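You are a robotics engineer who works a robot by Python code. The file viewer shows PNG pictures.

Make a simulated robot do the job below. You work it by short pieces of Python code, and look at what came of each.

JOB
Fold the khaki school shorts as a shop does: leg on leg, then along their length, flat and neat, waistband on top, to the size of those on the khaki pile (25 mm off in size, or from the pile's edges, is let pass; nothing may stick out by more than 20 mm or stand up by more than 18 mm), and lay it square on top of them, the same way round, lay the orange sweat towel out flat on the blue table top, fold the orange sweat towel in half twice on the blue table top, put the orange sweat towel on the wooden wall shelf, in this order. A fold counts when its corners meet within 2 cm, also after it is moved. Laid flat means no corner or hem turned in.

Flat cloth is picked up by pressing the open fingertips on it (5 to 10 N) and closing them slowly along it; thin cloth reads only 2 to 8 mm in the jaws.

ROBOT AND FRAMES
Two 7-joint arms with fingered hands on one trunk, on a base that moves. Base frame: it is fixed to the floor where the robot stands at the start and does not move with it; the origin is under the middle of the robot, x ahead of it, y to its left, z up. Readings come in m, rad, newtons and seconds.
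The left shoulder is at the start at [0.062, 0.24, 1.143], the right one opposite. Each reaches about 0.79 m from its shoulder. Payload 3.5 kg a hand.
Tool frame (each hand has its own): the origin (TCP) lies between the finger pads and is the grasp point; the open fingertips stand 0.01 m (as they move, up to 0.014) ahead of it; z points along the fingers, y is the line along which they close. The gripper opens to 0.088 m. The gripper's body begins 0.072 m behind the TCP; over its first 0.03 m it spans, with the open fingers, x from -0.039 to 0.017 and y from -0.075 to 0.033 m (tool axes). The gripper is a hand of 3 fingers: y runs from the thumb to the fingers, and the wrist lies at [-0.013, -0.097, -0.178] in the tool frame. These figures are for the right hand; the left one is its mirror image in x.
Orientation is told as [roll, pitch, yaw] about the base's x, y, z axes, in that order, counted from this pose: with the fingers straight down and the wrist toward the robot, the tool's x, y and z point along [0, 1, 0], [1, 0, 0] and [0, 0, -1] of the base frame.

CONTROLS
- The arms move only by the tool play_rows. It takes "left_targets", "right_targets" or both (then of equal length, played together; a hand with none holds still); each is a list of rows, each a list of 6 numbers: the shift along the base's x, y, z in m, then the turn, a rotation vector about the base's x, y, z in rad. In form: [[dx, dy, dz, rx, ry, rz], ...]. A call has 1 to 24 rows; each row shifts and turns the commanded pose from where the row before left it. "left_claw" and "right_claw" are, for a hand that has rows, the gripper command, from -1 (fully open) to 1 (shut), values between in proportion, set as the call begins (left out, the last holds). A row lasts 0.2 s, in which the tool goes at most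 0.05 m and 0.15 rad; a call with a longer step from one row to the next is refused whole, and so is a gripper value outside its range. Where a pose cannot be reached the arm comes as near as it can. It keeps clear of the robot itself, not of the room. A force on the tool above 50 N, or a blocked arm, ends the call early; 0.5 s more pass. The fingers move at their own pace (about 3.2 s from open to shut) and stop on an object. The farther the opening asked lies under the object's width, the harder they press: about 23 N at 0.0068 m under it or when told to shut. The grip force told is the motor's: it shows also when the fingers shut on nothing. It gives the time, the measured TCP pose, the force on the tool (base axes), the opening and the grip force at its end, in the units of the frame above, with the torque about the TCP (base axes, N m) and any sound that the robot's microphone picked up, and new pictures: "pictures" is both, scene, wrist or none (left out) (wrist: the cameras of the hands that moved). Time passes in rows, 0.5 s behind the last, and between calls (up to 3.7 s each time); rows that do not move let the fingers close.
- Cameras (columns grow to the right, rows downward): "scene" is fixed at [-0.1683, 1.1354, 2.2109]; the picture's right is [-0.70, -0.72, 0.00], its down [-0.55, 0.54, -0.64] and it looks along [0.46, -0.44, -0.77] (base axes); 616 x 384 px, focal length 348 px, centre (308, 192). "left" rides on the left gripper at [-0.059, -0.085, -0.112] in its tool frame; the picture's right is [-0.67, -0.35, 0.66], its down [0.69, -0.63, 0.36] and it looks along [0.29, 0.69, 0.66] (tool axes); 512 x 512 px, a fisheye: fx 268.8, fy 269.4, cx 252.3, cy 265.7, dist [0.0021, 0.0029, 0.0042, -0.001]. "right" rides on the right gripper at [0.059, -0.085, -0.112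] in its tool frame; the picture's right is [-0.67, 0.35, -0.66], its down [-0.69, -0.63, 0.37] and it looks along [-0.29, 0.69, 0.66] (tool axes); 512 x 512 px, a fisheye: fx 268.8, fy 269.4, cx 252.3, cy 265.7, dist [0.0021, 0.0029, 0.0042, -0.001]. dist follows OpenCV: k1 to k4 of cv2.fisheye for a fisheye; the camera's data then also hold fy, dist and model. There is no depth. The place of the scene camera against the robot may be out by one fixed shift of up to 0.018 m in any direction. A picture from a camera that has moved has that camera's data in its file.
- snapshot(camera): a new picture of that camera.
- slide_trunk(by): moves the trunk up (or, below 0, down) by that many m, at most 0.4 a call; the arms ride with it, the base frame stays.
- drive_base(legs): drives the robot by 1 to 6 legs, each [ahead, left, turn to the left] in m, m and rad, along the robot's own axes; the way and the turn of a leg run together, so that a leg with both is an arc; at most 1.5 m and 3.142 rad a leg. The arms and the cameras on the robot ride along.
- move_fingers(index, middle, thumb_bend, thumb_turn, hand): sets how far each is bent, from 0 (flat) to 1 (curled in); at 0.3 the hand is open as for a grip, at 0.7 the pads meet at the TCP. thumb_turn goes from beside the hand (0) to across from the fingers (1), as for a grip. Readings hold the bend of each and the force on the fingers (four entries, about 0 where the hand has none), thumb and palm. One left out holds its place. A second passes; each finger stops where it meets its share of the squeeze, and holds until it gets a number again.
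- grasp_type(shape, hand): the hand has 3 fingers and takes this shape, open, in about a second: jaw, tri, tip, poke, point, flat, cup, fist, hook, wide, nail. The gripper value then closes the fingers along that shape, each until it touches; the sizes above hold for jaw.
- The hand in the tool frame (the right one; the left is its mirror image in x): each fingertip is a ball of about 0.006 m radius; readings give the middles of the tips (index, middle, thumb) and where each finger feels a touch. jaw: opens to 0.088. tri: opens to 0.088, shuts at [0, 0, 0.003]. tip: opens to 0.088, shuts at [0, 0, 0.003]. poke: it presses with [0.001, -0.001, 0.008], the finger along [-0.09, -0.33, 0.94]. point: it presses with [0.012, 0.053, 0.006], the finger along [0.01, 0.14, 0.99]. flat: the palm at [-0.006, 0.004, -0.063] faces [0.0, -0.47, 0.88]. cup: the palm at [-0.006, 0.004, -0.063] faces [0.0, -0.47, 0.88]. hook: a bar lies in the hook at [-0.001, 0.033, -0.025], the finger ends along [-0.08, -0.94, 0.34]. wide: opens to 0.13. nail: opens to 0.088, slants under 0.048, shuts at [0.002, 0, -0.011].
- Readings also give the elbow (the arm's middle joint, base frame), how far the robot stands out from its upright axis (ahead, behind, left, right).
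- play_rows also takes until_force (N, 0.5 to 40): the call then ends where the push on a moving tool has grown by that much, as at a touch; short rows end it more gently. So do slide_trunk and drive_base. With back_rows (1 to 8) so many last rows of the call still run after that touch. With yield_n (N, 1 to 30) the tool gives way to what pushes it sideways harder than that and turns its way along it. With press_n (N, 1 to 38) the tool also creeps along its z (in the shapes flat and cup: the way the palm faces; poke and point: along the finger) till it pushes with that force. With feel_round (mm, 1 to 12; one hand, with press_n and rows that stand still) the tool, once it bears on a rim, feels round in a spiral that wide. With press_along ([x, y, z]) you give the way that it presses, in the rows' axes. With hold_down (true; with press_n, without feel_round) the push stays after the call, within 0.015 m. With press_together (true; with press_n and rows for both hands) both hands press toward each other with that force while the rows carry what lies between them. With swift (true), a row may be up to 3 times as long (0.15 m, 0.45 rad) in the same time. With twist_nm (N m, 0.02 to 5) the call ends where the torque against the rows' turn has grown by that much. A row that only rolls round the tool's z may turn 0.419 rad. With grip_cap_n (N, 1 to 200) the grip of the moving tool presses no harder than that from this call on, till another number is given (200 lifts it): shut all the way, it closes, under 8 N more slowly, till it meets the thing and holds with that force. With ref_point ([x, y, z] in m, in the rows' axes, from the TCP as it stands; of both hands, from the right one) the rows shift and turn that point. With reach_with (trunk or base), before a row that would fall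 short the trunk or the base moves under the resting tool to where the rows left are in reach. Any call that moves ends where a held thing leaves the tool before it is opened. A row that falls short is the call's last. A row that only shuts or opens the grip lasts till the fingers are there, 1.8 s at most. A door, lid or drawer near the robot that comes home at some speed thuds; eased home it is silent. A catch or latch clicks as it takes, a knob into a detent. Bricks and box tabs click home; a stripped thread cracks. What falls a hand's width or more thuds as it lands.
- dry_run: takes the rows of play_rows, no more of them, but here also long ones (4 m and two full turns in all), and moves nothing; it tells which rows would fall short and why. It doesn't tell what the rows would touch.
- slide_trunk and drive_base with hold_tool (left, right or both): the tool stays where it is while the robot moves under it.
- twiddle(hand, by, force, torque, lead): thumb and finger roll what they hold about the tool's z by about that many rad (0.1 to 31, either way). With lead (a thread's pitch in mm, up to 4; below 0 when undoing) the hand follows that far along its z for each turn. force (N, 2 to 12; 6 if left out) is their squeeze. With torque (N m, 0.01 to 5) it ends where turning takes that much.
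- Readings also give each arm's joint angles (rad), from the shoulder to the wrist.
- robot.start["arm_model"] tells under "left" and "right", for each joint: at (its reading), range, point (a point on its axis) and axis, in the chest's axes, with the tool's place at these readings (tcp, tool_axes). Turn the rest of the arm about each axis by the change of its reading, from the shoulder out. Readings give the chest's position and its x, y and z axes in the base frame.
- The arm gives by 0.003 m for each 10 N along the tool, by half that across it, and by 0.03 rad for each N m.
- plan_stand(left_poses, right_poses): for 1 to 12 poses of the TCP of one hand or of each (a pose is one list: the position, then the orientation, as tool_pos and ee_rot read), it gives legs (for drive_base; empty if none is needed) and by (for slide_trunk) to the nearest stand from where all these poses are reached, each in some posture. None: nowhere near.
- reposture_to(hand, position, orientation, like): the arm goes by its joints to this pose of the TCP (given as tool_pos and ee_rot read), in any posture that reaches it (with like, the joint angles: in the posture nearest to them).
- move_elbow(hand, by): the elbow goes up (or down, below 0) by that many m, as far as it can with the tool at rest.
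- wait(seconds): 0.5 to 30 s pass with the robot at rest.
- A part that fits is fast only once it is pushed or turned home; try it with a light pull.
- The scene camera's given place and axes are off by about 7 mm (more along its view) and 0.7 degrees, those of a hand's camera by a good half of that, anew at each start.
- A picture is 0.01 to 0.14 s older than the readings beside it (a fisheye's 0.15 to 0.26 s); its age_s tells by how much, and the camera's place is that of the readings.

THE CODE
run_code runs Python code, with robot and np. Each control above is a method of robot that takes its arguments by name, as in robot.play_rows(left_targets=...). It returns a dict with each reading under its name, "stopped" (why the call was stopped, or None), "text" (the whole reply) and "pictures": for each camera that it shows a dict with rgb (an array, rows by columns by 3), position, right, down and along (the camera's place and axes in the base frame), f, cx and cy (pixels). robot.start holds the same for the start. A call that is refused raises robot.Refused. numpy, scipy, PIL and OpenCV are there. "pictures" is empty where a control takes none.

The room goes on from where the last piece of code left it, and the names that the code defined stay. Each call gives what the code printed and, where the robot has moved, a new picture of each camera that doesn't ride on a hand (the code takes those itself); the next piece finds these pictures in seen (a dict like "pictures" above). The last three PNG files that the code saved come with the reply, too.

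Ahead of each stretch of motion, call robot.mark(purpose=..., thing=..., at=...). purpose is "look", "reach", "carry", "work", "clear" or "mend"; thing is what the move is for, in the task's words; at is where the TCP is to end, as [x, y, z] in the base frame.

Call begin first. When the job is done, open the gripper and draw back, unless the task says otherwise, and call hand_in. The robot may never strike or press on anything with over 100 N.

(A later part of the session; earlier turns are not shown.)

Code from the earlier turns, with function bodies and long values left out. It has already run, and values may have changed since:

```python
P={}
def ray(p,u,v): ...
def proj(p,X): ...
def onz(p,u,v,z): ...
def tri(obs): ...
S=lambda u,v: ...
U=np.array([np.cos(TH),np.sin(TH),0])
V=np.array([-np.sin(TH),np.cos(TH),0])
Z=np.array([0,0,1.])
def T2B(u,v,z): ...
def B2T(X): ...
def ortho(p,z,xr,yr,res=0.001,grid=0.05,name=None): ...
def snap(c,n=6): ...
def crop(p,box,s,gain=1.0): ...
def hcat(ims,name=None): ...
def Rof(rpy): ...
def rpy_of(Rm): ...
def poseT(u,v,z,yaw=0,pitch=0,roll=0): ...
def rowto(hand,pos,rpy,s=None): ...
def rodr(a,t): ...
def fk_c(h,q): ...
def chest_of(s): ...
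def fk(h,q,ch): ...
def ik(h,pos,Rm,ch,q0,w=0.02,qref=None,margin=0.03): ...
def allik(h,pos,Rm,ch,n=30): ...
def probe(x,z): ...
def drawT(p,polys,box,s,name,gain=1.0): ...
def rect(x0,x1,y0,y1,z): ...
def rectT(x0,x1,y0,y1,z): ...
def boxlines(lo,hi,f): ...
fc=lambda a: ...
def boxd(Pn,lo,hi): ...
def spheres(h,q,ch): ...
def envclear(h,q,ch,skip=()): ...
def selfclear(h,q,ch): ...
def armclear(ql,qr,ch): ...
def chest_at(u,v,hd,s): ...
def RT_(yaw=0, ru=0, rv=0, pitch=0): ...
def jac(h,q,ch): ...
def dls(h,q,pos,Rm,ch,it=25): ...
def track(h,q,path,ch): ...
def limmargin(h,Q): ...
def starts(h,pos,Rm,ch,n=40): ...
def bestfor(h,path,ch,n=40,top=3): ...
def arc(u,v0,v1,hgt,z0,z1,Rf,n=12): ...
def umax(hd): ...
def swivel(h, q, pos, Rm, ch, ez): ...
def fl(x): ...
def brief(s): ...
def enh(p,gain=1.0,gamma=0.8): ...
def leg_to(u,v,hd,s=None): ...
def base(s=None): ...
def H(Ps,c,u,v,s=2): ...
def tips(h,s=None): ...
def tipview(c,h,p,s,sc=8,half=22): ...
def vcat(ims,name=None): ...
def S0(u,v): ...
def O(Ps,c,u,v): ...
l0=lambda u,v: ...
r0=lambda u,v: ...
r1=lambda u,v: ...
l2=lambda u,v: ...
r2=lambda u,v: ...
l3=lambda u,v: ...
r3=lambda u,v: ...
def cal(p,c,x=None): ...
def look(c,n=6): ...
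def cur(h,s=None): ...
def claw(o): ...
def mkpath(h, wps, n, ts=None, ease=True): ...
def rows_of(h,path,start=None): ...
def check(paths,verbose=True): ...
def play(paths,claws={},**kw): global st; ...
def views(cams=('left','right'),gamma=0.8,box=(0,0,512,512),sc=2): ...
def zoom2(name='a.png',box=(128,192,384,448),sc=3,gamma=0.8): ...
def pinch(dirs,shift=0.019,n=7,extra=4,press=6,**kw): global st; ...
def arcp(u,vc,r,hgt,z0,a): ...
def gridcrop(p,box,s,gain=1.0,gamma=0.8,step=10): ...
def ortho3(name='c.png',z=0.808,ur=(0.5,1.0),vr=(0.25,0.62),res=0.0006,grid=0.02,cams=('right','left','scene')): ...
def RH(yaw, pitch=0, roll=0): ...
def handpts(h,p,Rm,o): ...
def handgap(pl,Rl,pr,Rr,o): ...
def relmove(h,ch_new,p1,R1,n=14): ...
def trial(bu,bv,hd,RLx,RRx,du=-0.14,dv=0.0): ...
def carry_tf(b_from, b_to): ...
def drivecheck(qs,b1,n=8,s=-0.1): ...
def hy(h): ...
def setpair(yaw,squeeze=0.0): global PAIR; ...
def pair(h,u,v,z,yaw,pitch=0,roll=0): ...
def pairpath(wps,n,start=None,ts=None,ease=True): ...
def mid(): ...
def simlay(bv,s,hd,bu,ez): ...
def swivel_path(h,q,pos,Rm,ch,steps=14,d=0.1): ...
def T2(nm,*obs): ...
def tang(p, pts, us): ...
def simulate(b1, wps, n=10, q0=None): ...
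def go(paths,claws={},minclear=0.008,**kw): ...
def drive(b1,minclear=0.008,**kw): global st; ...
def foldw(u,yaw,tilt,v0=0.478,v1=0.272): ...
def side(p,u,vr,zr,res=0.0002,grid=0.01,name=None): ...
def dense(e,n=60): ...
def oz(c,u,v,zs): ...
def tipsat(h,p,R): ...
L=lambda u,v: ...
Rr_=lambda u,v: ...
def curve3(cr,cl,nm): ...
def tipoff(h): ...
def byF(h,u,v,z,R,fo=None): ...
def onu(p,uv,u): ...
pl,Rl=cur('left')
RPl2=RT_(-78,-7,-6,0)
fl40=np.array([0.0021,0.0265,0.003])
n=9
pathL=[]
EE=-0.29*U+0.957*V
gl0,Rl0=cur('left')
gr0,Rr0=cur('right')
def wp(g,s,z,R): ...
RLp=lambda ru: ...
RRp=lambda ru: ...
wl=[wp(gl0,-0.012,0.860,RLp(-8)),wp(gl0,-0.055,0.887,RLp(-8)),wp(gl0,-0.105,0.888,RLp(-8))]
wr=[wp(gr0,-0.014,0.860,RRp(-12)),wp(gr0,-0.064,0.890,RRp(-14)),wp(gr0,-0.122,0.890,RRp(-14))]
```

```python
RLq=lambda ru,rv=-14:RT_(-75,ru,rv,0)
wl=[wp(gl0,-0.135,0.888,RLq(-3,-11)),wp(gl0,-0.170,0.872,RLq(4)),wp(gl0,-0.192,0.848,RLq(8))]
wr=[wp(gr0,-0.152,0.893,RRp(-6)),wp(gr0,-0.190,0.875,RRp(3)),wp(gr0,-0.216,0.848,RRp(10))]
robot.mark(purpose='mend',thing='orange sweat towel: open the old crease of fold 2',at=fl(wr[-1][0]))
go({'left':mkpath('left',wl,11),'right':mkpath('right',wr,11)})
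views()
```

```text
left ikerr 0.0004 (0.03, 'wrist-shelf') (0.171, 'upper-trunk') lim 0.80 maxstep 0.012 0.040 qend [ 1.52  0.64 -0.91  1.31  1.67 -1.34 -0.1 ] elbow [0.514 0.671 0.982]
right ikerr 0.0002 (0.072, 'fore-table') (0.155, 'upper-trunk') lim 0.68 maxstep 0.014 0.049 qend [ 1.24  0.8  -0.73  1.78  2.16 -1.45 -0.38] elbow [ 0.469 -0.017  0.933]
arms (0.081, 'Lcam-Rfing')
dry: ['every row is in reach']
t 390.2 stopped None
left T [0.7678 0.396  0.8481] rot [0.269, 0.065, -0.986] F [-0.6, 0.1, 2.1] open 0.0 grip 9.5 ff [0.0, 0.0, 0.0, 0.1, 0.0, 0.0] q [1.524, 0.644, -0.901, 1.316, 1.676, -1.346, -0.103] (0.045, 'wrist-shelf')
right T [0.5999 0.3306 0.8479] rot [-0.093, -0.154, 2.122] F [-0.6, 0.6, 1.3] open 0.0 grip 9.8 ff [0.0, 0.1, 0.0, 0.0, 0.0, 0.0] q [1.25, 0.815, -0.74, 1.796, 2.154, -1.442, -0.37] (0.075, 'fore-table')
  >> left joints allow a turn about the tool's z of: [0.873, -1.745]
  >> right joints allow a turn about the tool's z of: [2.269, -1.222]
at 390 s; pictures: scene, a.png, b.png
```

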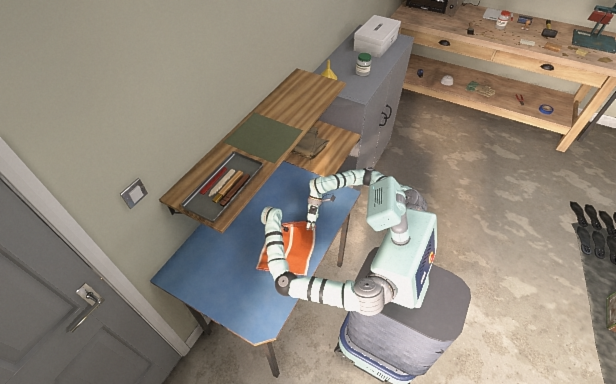

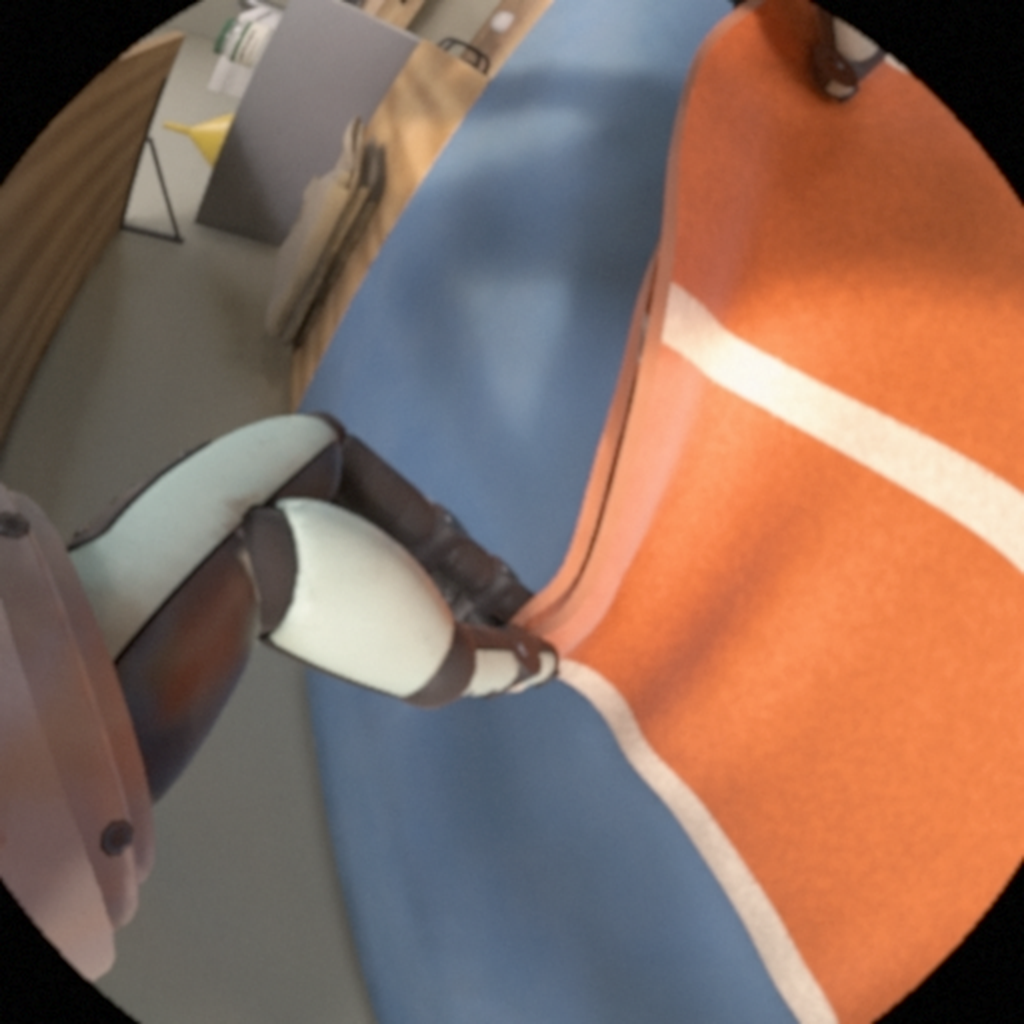

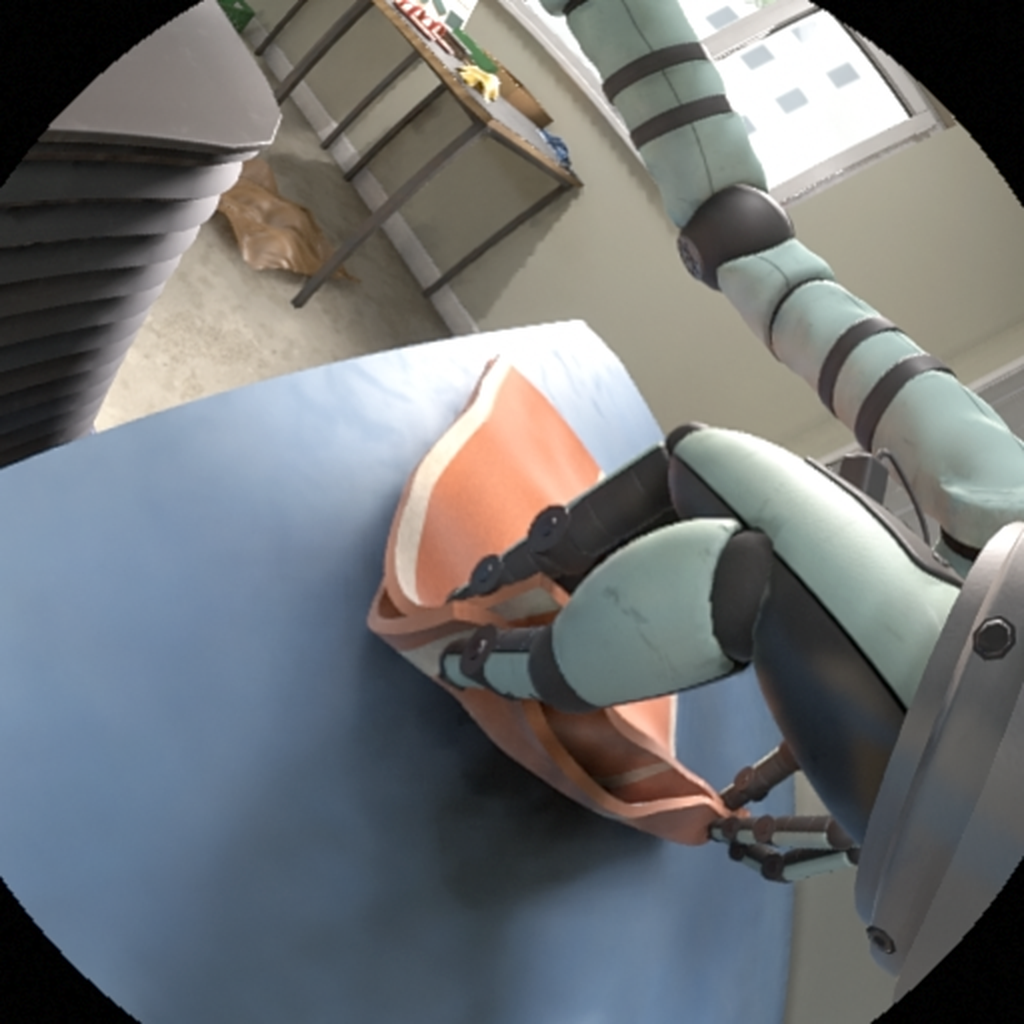

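```python
P['scene']=look('scene',8); P['right']=look('right',10)
ortho(enh(P['scene'],1,0.9),0.806,(0.47,0.83),(0.28,0.68),res=0.0005,grid=0.02,name='a.png')
gridcrop(P['right'],(175,165,315,345),5).save('b.png')
oz('right',250,179,[0.806,0.81]); oz('right',256,183,[0.806,0.81])
```

```text
right (250, 179) [(np.float64(0.5133), np.float64(0.5401), np.float64(0.806)), (np.float64(0.5146), np.float64(0.5305), np.float64(0.81))]
right (256, 183) [(np.float64(0.5207), np.float64(0.55), np.float64(0.806)), (np.float64(0.5219), np.float64(0.5401), np.float64(0.81))]
at 390 s; pictures: a.png, b.png
```

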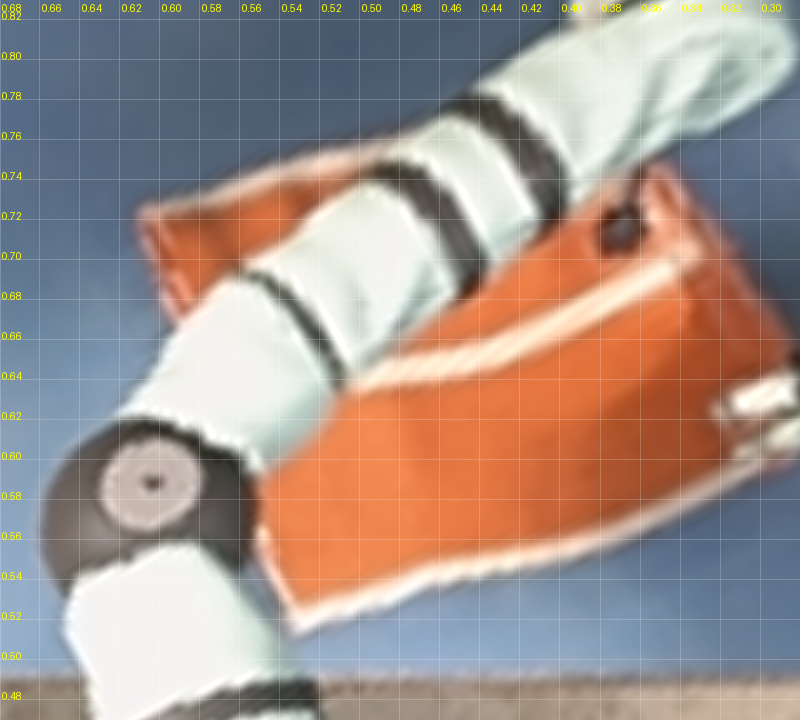

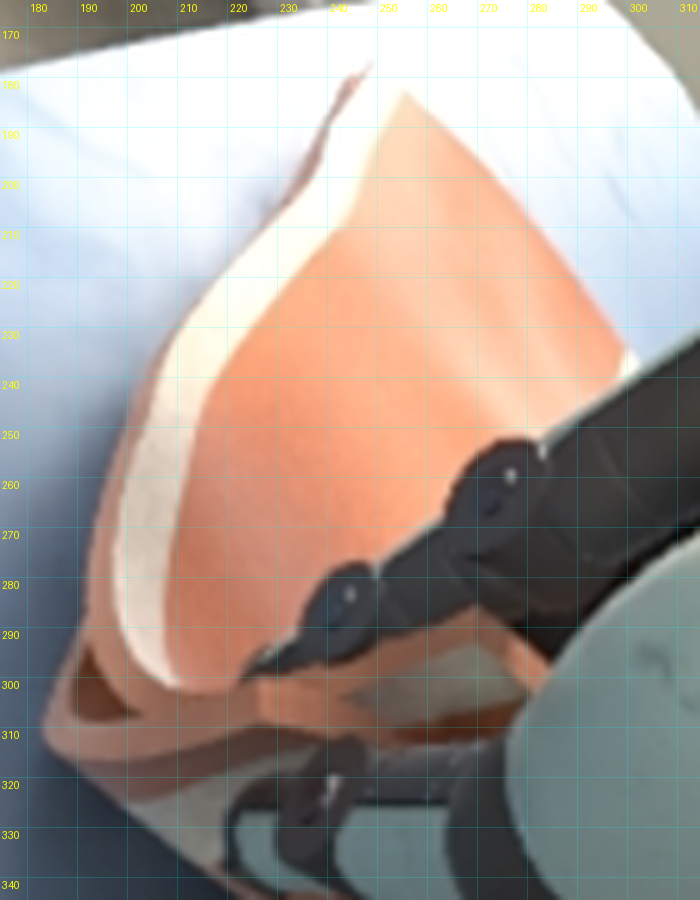

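```python
wl=[wp(gl0,-0.165,0.860,RLq(2)),wp(gl0,-0.112,0.870,RLq(-6,-12)),wp(gl0,-0.062,0.866,RLq(-13,-9)),wp(gl0,-0.024,0.853,RLq(-18,-6))]
wr=[wp(gr0,-0.190,0.860,RRp(2)),wp(gr0,-0.142,0.870,RRp(-10)),wp(gr0,-0.097,0.866,RRp(-20)),wp(gr0,-0.063,0.853,RRp(-28))]
robot.mark(purpose='work',thing='orange sweat towel: second fold',at=fl(wr[-1][0]))
go({'left':mkpath('left',wl,20,ts=[0.18,0.48,0.76,1]),'right':mkpath('right',wr,20,ts=[0.18,0.48,0.76,1])})
views()
```

```text
left ikerr 0.0004 (0.046, 'wrist-shelf') (0.173, 'upper-trunk') lim 0.54 maxstep 0.012 0.031 qend [ 1.08  1.   -0.51  1.42  2.32 -1.36 -0.59] elbow [0.427 0.801 0.939]
right ikerr 0.0004 (0.078, 'fore-table') (0.113, 'upper-trunk') lim 0.65 maxstep 0.011 0.045 qend [ 1.88  0.24 -1.24  1.32  2.22 -1.79  0.23] elbow [0.52  0.2   1.044]
arms (0.083, 'Lcam-Rfing')
dry: ['every row is in reach']
t 395.2 stopped None
left T [0.7196 0.5564 0.8519] rot [0.026, -0.328, -1.025] F [0.5, -0.8, 1.6] open 0.0 grip 10.1 ff [0.0, 0.0, 0.0, 0.1, 0.1, 0.1] q [1.082, 1.0, -0.497, 1.431, 2.3, -1.358, -0.569] (0.085, 'fore-table')
right T [0.5561 0.478  0.8525] rot [0.07, 0.485, 2.131] F [-0.2, 0.8, -1.5] open 0.0 grip 9.7 ff [0.0, 0.0, 0.0, 0.1, 0.1, 0.0] q [1.883, 0.258, -1.244, 1.337, 2.22, -1.778, 0.225] (0.095, 'hand-table')
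  >> left joints allow a turn about the tool's z of: [1.222, -1.92]
  >> right joints allow a turn about the tool's z of: [1.396, -0.698]
at 395 s; pictures: scene, a.png, b.png
```

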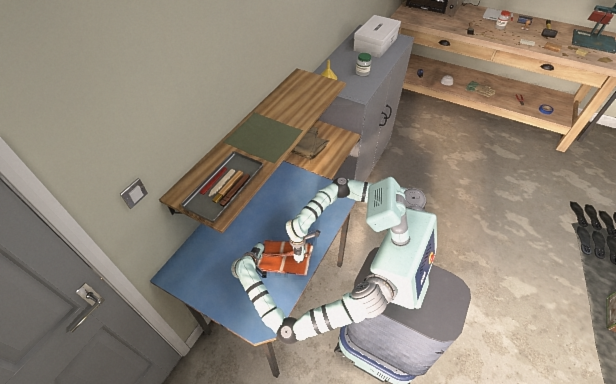

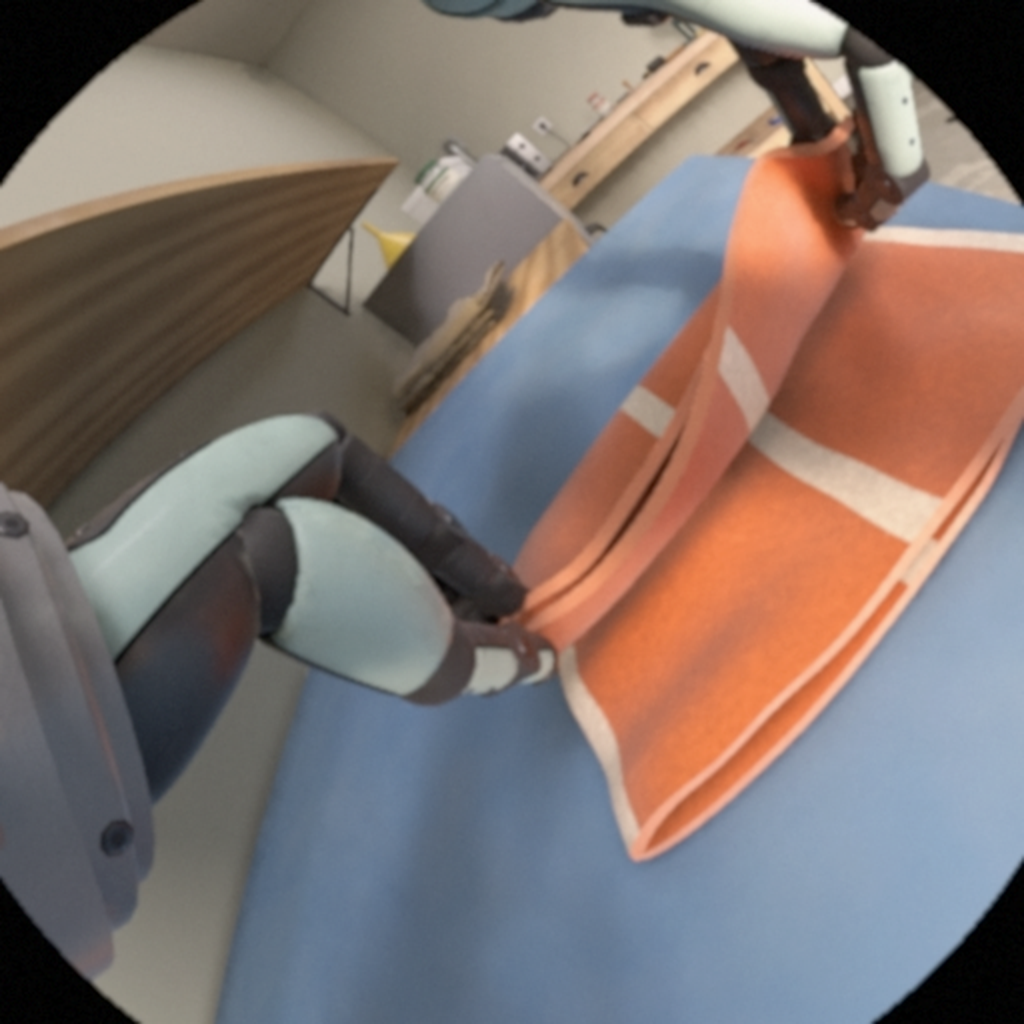

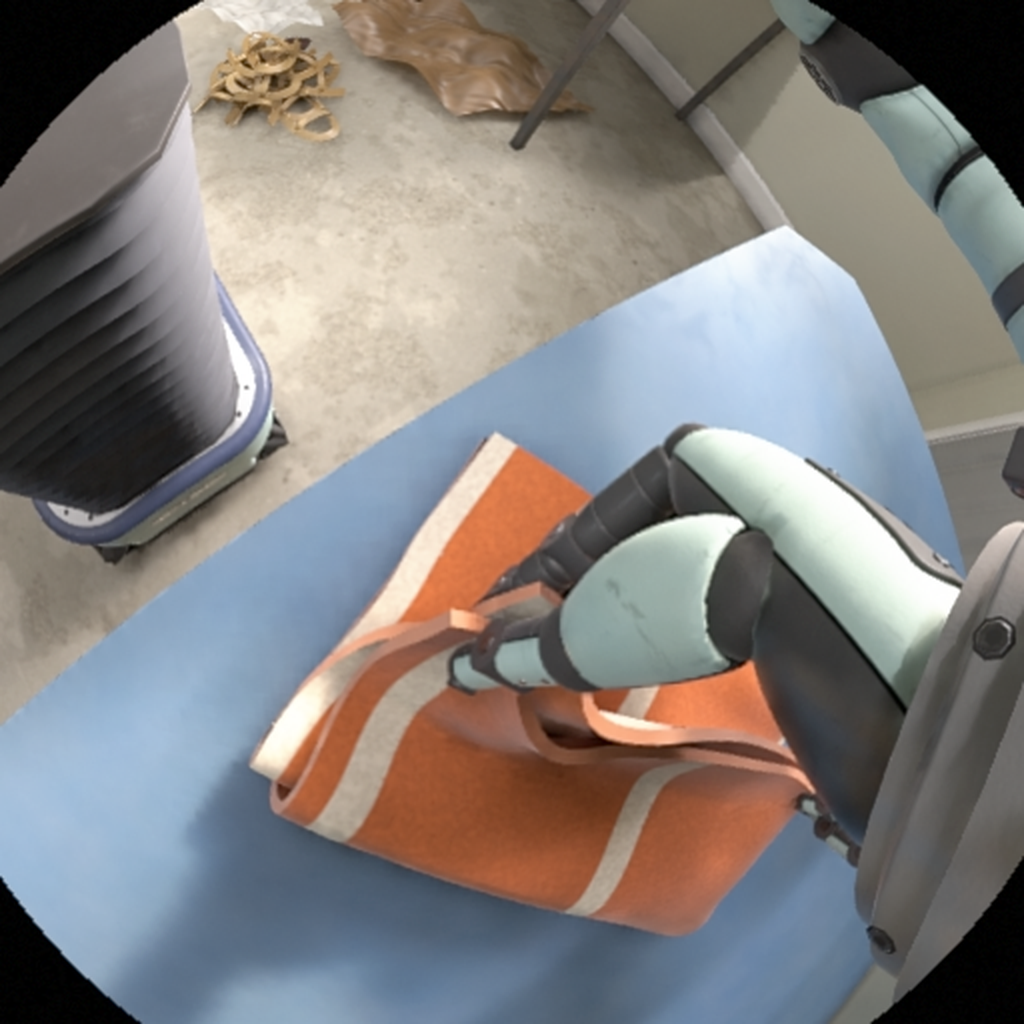

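```python
P['left']=look('left',10); P['right']=look('right',10)
gridcrop(P['right'],(115,205,325,425),5).save('a.png')
gridcrop(P['left'],(365,40,485,140),8).save('b.png')
ortho3('c.png',0.81,(0.49,0.81),(0.38,0.66),0.0005,0.02)
for h in ('left','right'): print(np.round([B2T(t) for t in tips(h)],4))
oz('right',248.5,216.5,[0.808,0.811]); oz('left',319,428,[0.806,0.81])
```

```text
[[0.719  0.5514 0.8496]
 [0.7301 0.5558 0.8486]
 [0.7184 0.5652 0.8457]]
[[0.5529 0.4798 0.846 ]
 [0.5654 0.4822 0.8463]
 [0.56   0.469  0.8532]]
right (248.5, 216.5) [(np.float64(0.5129), np.float64(0.5334), np.float64(0.808)), (np.float64(0.5129), np.float64(0.5319), np.float64(0.811))]
left (319, 428) [(np.float64(0.7201), np.float64(0.6122), np.float64(0.806)), (np.float64(0.7173), np.float64(0.6136), np.float64(0.81))]
at 395 s; pictures: a.png, b.png, c.png
```

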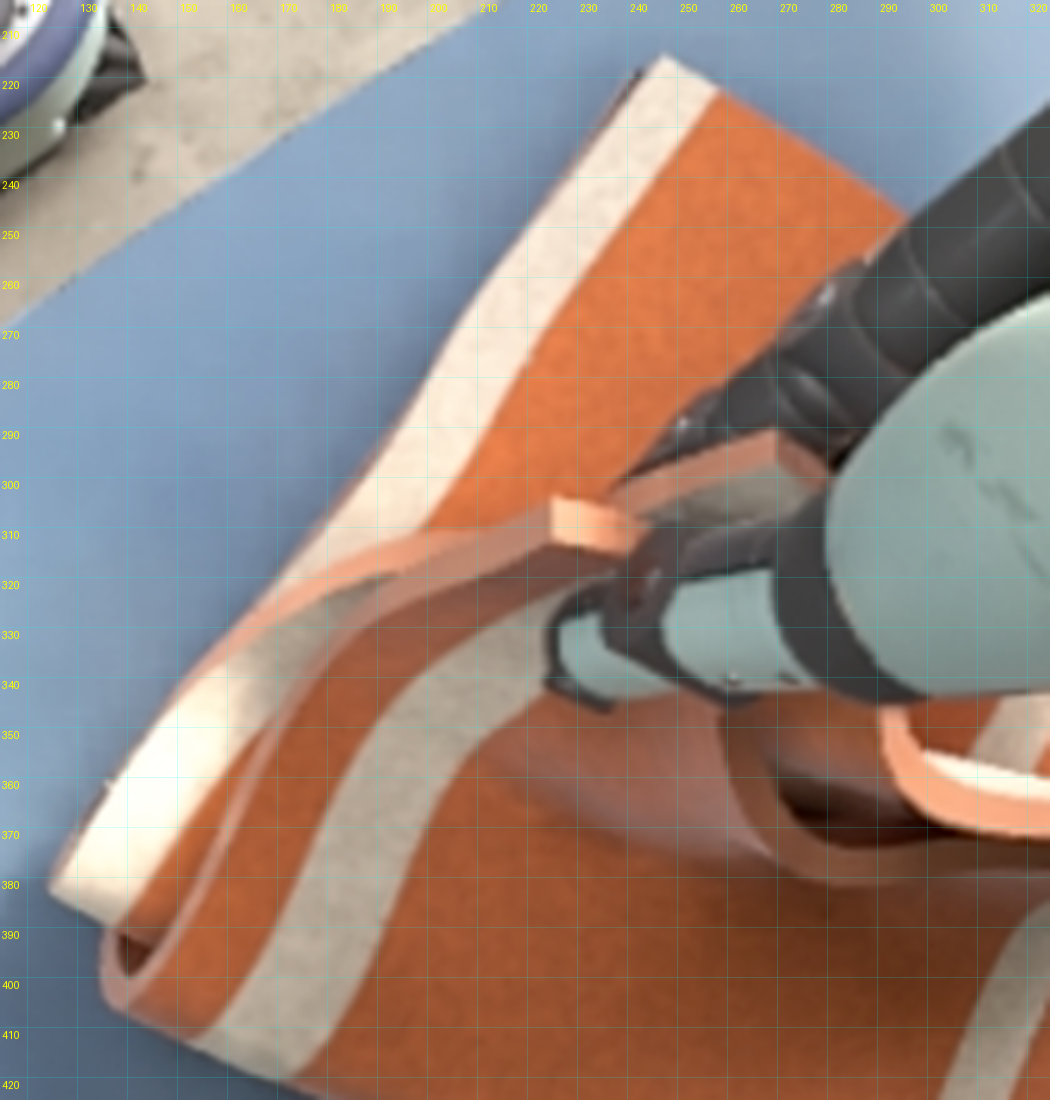

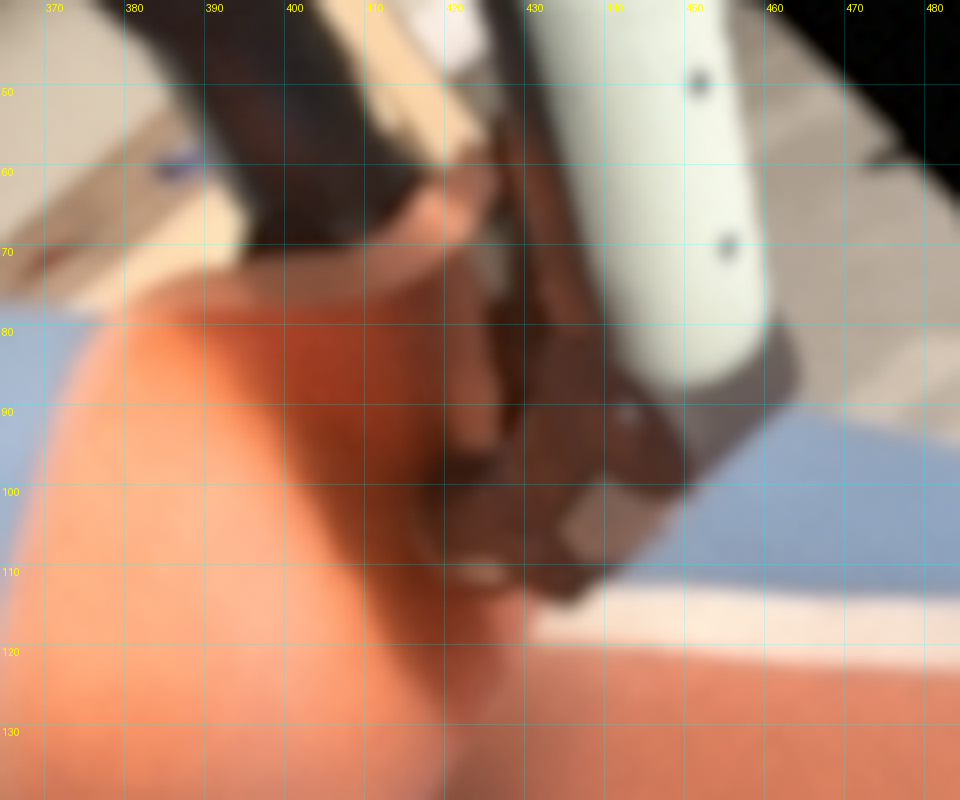

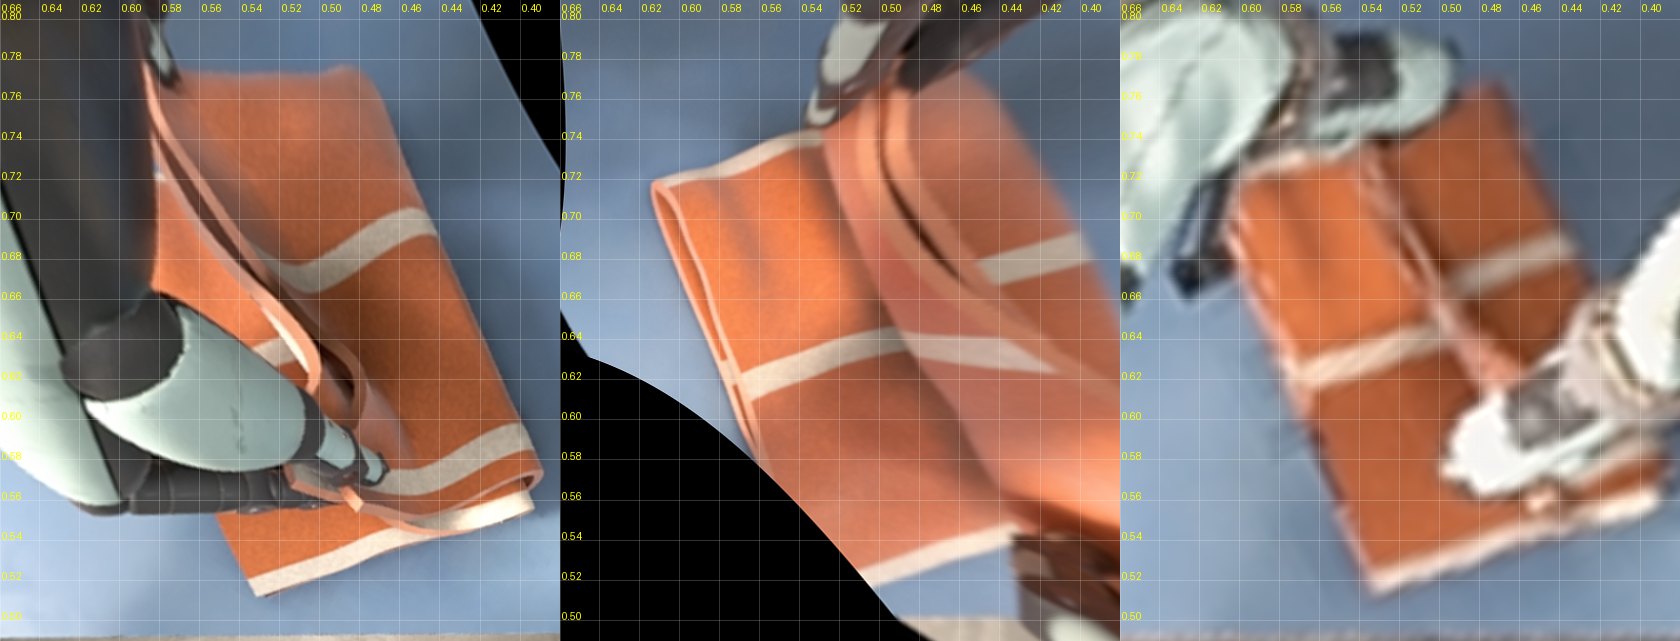

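```python
c3=T2('L3 corner',L(424,59),Rr_(269.5,293)); c4=T2('L4 corner',L(418,65),Rr_(225,308))
p,R=cur('right'); t=tips('right'); pc=((t[0]+t[1])/2+t[2])/2
print('pinch',np.round(B2T(pc),4),'L3 in tool',np.round(R.T@(c3-pc),4),'L4',np.round(R.T@(c4-pc),4))
# rays in the tool frame: intersect with the pinch plane y=const
C=np.array(P['right']['position'])
for nm,uv in [('L3',(269.5,293)),('L4',(225,308))]:
    A=onz(P['right'],uv[0],uv[1],0.8); d=(A-C)/np.linalg.norm(A-C)
    print(nm,[np.round(R.T@(C+d*s-pc),3).tolist() for s in (0.115,0.125,0.135,0.145)])
T2('L3 mid stripe a',H(P,'left',730,330),H(P,'right',612,722)); T2('L3 mid stripe b',H(P,'left',719,367),H(P,'right',672,738))
```

```text
L3 corner [0.549 0.49  0.873] [0.0008 0.0008]
L4 corner [0.545 0.469 0.866] [0.0019 0.0019]
pinch [0.5596 0.475  0.8497] L3 in tool [ 0.0082  0.0039 -0.0285] L4 [ 0.0169 -0.0092 -0.0124]
L3 [[0.014, -0.004, -0.037], [0.01, 0.003, -0.03], [0.006, 0.009, -0.024], [0.002, 0.016, -0.017]]
L4 [[0.023, -0.015, -0.023], [0.019, -0.01, -0.015], [0.016, -0.004, -0.008], [0.013, 0.001, 0.0]]
L3 mid stripe a [0.62  0.496 0.844] [0.0088 0.0088]
L3 mid stripe b [0.635 0.51  0.847] [0.0035 0.0035]
at 395 s; pictures: none, as the robot has not moved
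```

```python
E2=-0.35*U+0.937*V; F2=0.937*U+0.35*V
def pinchoff(h):
    p,R=cur(h); t=tips(h); return R.T@(((t[0]+t[1])/2+t[2])/2-p)
def byP(h,X,R): return (np.array(X)-R@pinchoff(h),R)
tn=T2B(0.533,0.511,0.8235); tf=T2B(0.708,0.589,0.8255)
Rn=RT_(109,-36,-8,0); Rf=RT_(-71,-22,-8,0)
wr=[byP('right',tn-0.024*E2+0.004*F2+0.016*Z,RT_(107,-33,-6,0)),byP('right',tn-0.007*E2+0.004*Z,Rn)]
wl=[byP('left',tf-0.019*E2+0.003*F2+0.014*Z,RT_(-73,-20,-7,0)),byP('left',tf-0.005*E2+0.004*Z,Rf)]
go({'left':mkpath('left',wl,9),'right':mkpath('right',wr,9)})
views()
for h in ('left','right'): print(np.round([B2T(t) for t in tips(h)],4))
```

```text
left ikerr 0.0001 (0.07, 'fore-table') (0.215, 'upper-trunk') lim 0.52 maxstep 0.005 0.014 qend [ 0.93  1.02 -0.41  1.46  2.34 -1.29 -0.66] elbow [0.398 0.818 0.918]
right ikerr 0.0003 (0.064, 'hand-table') (0.091, 'upper-trunk') lim 0.46 maxstep 0.006 0.026 qend [ 1.95  0.06 -1.34  1.17  2.24 -1.85  0.25] elbow [0.5   0.258 1.045]
arms (0.099, 'Lcam-Rhand')
dry: ['every row is in reach']
t 397.5 stopped None
left T [0.7075 0.5813 0.8341] rot [0.01, -0.407, -0.965] F [-0.5, -2.7, 0.4] open 0.0 grip 10.1 ff [0.0, 0.0, 0.1, 0.0, 0.1, 0.0] q [0.941, 1.042, -0.431, 1.47, 2.353, -1.272, -0.667] (0.074, 'fore-table')
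right T [0.5317 0.5074 0.8294] rot [0.072, 0.639, 2.183] F [3.6, 1.8, -0.5] open 0.0 grip 10.2 ff [0.0, 0.0, 0.1, 0.0, 0.0, 0.0] q [1.946, 0.068, -1.335, 1.187, 2.236, -1.848, 0.26] (0.066, 'hand-table')
  >> left joints allow a turn about the tool's z of: [1.222, -1.745]
  >> right joints allow a turn about the tool's z of: [0.873, -0.349]
[[0.7072 0.5762 0.8322]
 [0.718  0.5811 0.8309]
 [0.7059 0.5896 0.8272]]
[[0.5292 0.5083 0.8239]
 [0.5411 0.5112 0.823 ]
 [0.536  0.4989 0.8316]]
at 397 s; pictures: scene, a.png, b.png
```

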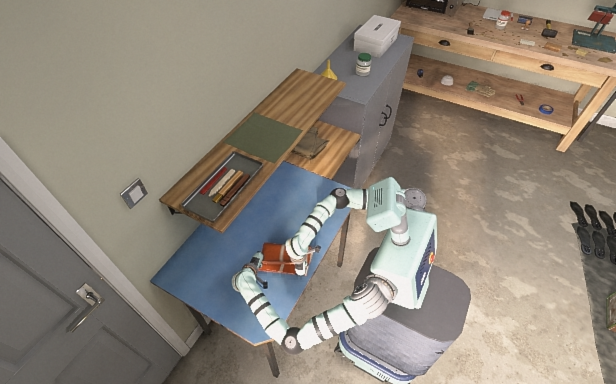

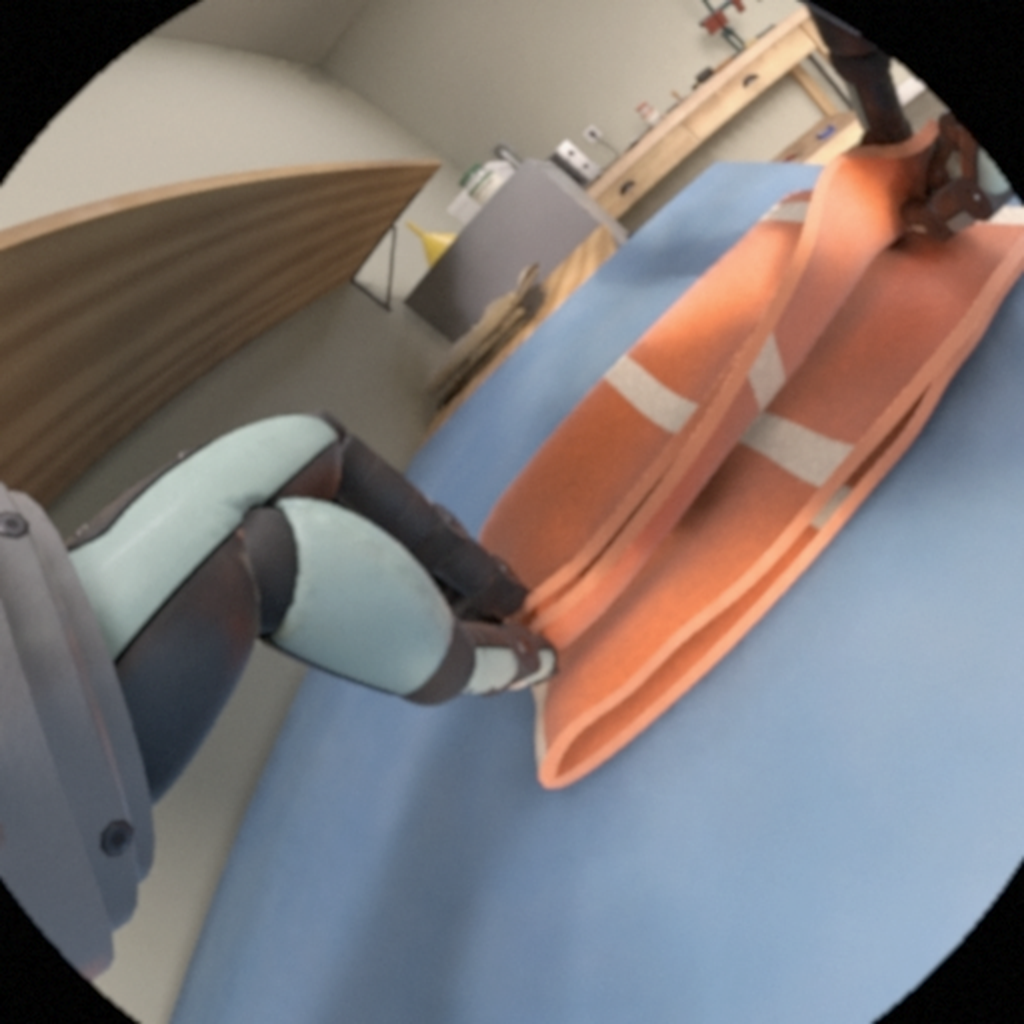

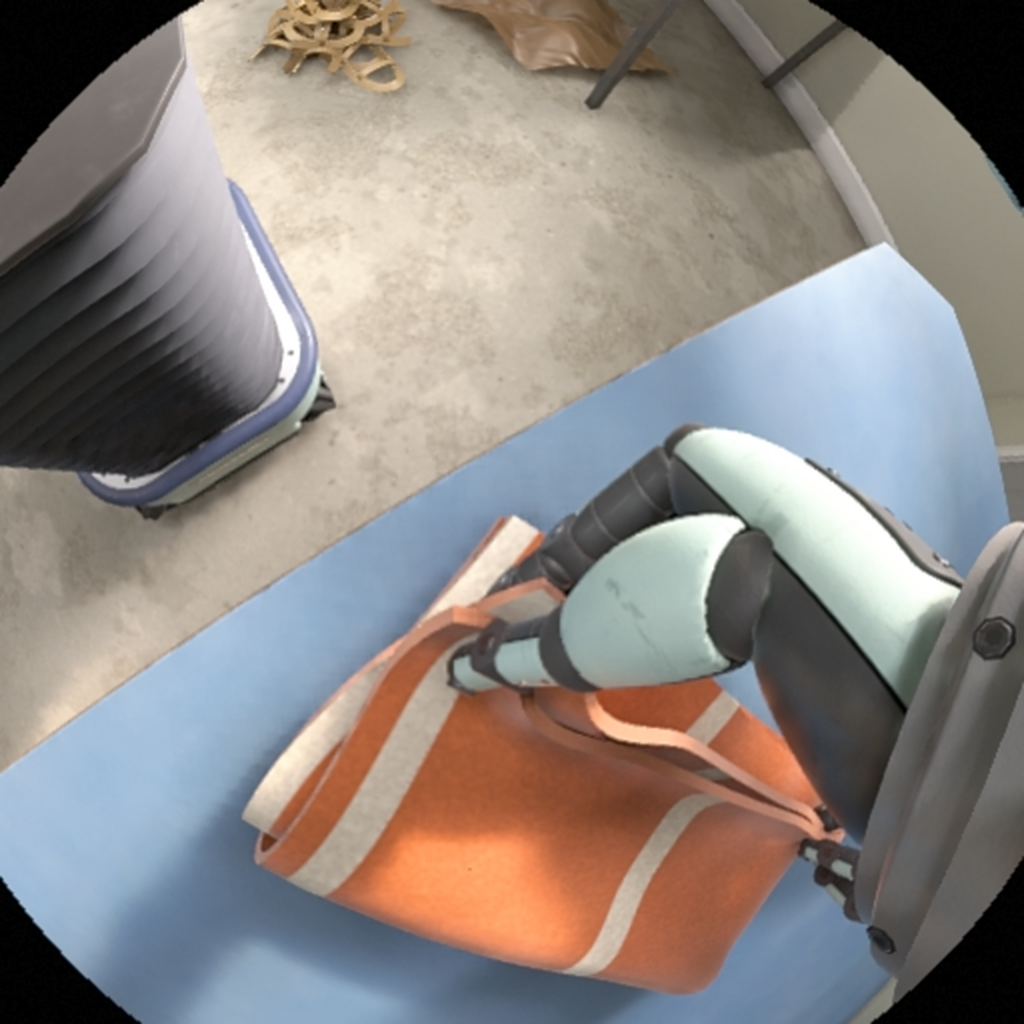

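```python
P['left']=look('left',10); P['right']=look('right',10)
gridcrop(P['right'],(115,245,325,445),5).save('a.png')
ortho3('c.png',0.81,(0.49,0.81),(0.38,0.66),0.0005,0.02)
oz('right',257,258,[0.808,0.811]); oz('right',250,259,[0.803]); oz('left',274,391,[0.806,0.81])
```

```text
right (257, 258) [(np.float64(0.5121), np.float64(0.5352), np.float64(0.808)), (np.float64(0.5115), np.float64(0.5344), np.float64(0.811))]
right (250, 259) [(np.float64(0.5111), np.float64(0.5322), np.float64(0.803))]
left (274, 391) [(np.float64(0.7201), np.float64(0.6141), np.float64(0.806)), (np.float64(0.7156), np.float64(0.6169), np.float64(0.81))]
at 397 s; pictures: a.png, c.png
```

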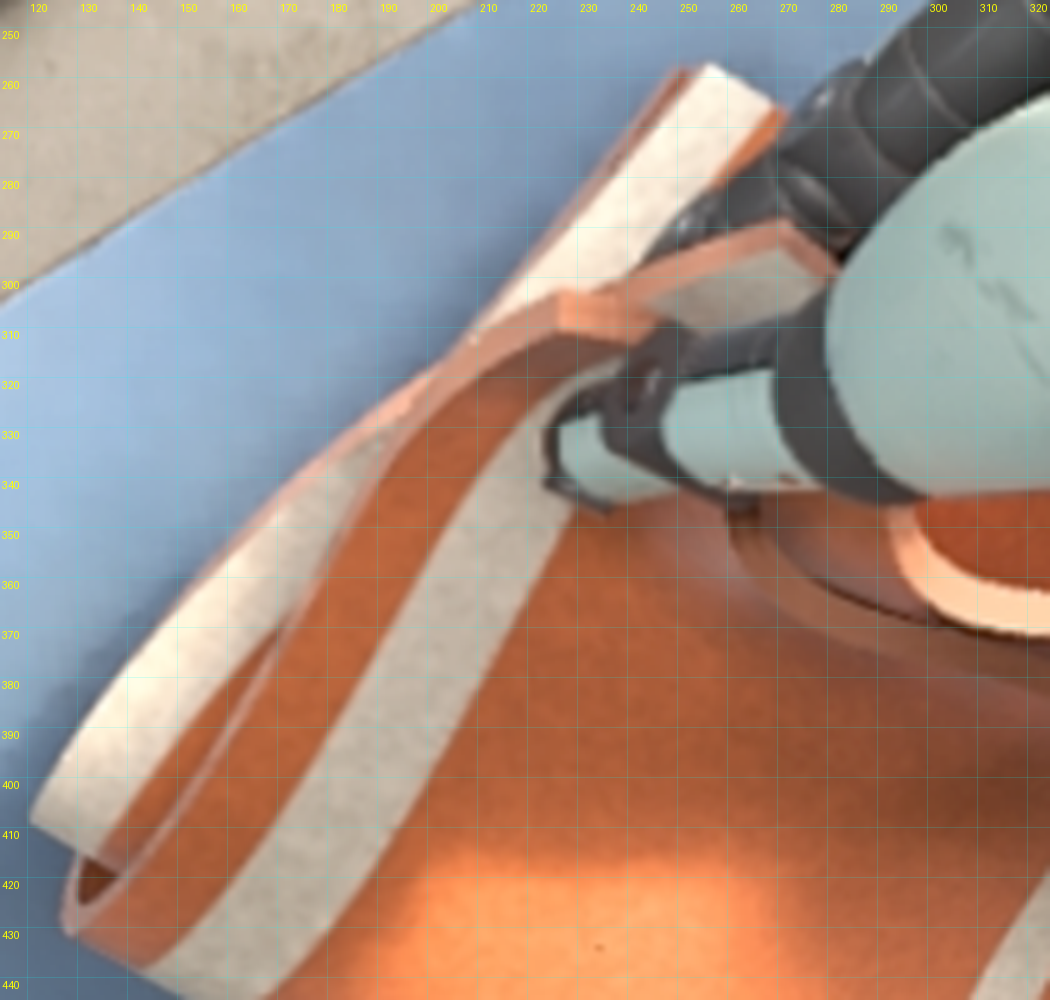

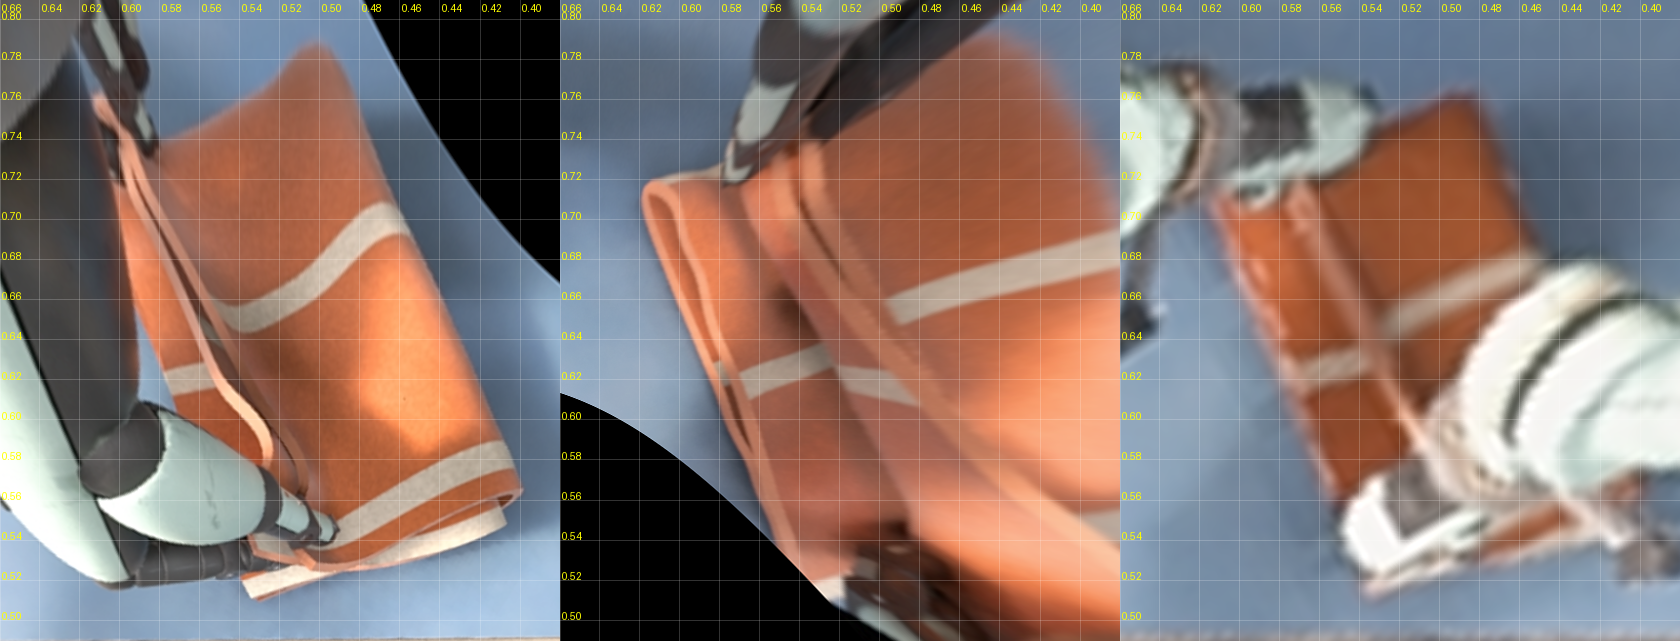

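```python
wr=[byP('right',tn+0.002*E2+0.0*Z,Rn)]
wl=[byP('left',tf+0.003*E2-0.001*Z,Rf)]
ok=go({'left':mkpath('left',wl,4),'right':mkpath('right',wr,4)})
if ok:
    th=tips('right')[2]; print(np.round([B2T(t) for t in tips('right')],4))
    def byT(h,X,R,op): return (np.array(X)-R@np.array([0.0003,-(op/2+0.0065),0.003]),R)
    n=9; pathR=[]; th=B2T(th)
    for i in range(n):
        op=min(0.002+0.0055*max(i+0.3,0),0.040); s=(i+1)/n
        zt=th[2]+(0.8215-th[2])*min(s*1.5,1); sep=op+0.013
        ang=-np.degrees(np.arcsin(min((zt-0.8195)/sep,0.6)))
        ang=max(min(ang,-36+36*s*1.0) if False else ang,-36); ang=min(ang,-36+7.5*(i+1))
        pathR.append(byT('right',T2B(th[0],th[1],zt),RT_(109,ang,-8+5*s,0),op))
        print(round(op,4),round(ang,1),round(zt,4),end=' | ')
    robot.mark(purpose='clear',thing='orange sweat towel: let the inner flap drop',at=fl(pathR[-1][0]))
    go({'right':pathR},claws={'right':0.040})
    print(np.round([B2T(t) for t in tips('right')],4))
views()
```

```text
left ikerr 0.0001 (0.069, 'hand-table') (0.22, 'upper-trunk') lim 0.49 maxstep 0.003 0.001 qend [ 0.92  1.04 -0.42  1.45  2.37 -1.28 -0.7 ] elbow [0.394 0.823 0.92 ]
right ikerr 0.0001 (0.059, 'hand-table') (0.089, 'upper-trunk') lim 0.43 maxstep 0.003 0.001 qend [ 1.94  0.02 -1.34  1.13  2.23 -1.84  0.24] elbow [0.496 0.267 1.042]
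arms (0.098, 'Lcam-Rhand')
dry: ['every row is in reach']
t 398.6 stopped None
left T [0.705  0.5882 0.8297] rot [0.01, -0.407, -0.965] F [-2.6, -1.1, 1.1] open 0.0 grip 10.2 ff [0.0, 0.1, 0.0, 0.1, 0.0, 0.0] q [0.922, 1.049, -0.419, 1.466, 2.363, -1.279, -0.684] (0.073, 'fore-table')
right T [0.5286 0.5159 0.8255] rot [0.071, 0.637, 2.183] F [2.4, 0.1, 0.4] open 0.0 grip 9.8 ff [0.1, 0.0, 0.0, 0.0, 0.1, 0.0] q [1.946, 0.035, -1.335, 1.152, 2.229, -1.843, 0.255] (0.062, 'hand-table')
  >> left joints allow a turn about the tool's z of: [1.222, -0.698]
  >> right joints allow a turn about the tool's z of: [0.698, -0.175]
[[0.5261 0.5168 0.82  ]
 [0.538  0.5197 0.8191]
 [0.5329 0.5074 0.8276]]
0.0036 -28.5 0.8266 | 0.0092 -21.0 0.8256 | 0.0146 -13.5 0.8246 | 0.0202 -7.0 0.8235 | 0.0256 -4.5 0.8225 | 0.0311 -2.6 0.8215 | 0.0367 -2.3 0.8215 | 0.04 -2.2 0.8215 | 0.04 -2.2 0.8215 | right ikerr 0.0003 (0.065, 'hand-table') (0.101, 'upper-trunk') lim 0.51 maxstep 0.003 0.131 qend [ 1.6   0.26 -1.09  1.52  1.88 -1.4  -0.02] elbow [0.515 0.171 0.965]
arms (0.109, 'Lcam-Rhand')
dry: ['every row is in reach']
t 400.9 stopped None
left T [0.7051 0.5893 0.8298] rot [0.01, -0.407, -0.965] F [-1.3, -0.5, 0.4] open 0.0 grip 10.2 ff [0.0, 0.0, 0.1, 0.0, 0.0, 0.1] q [0.92, 1.049, -0.417, 1.463, 2.367, -1.283, -0.686] (0.073, 'fore-table')
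right T [0.5242 0.5321 0.8238] rot [-0.037, 0.056, 2.203] F [0.2, 0.1, 1.4] open 0.0287 grip 0.1 ff [0.1, 0.0, 0.1, 0.0, 0.0, 0.0] q [1.604, 0.267, -1.086, 1.536, 1.881, -1.405, -0.009] (0.075, 'hand-table')
  >> right joints allow a turn about the tool's z of: [2.094, -1.047]
[[0.5122 0.5511 0.82  ]
 [0.5262 0.5537 0.8202]
 [0.5292 0.5146 0.8234]]
at 401 s; pictures: scene, a.png, b.png
```

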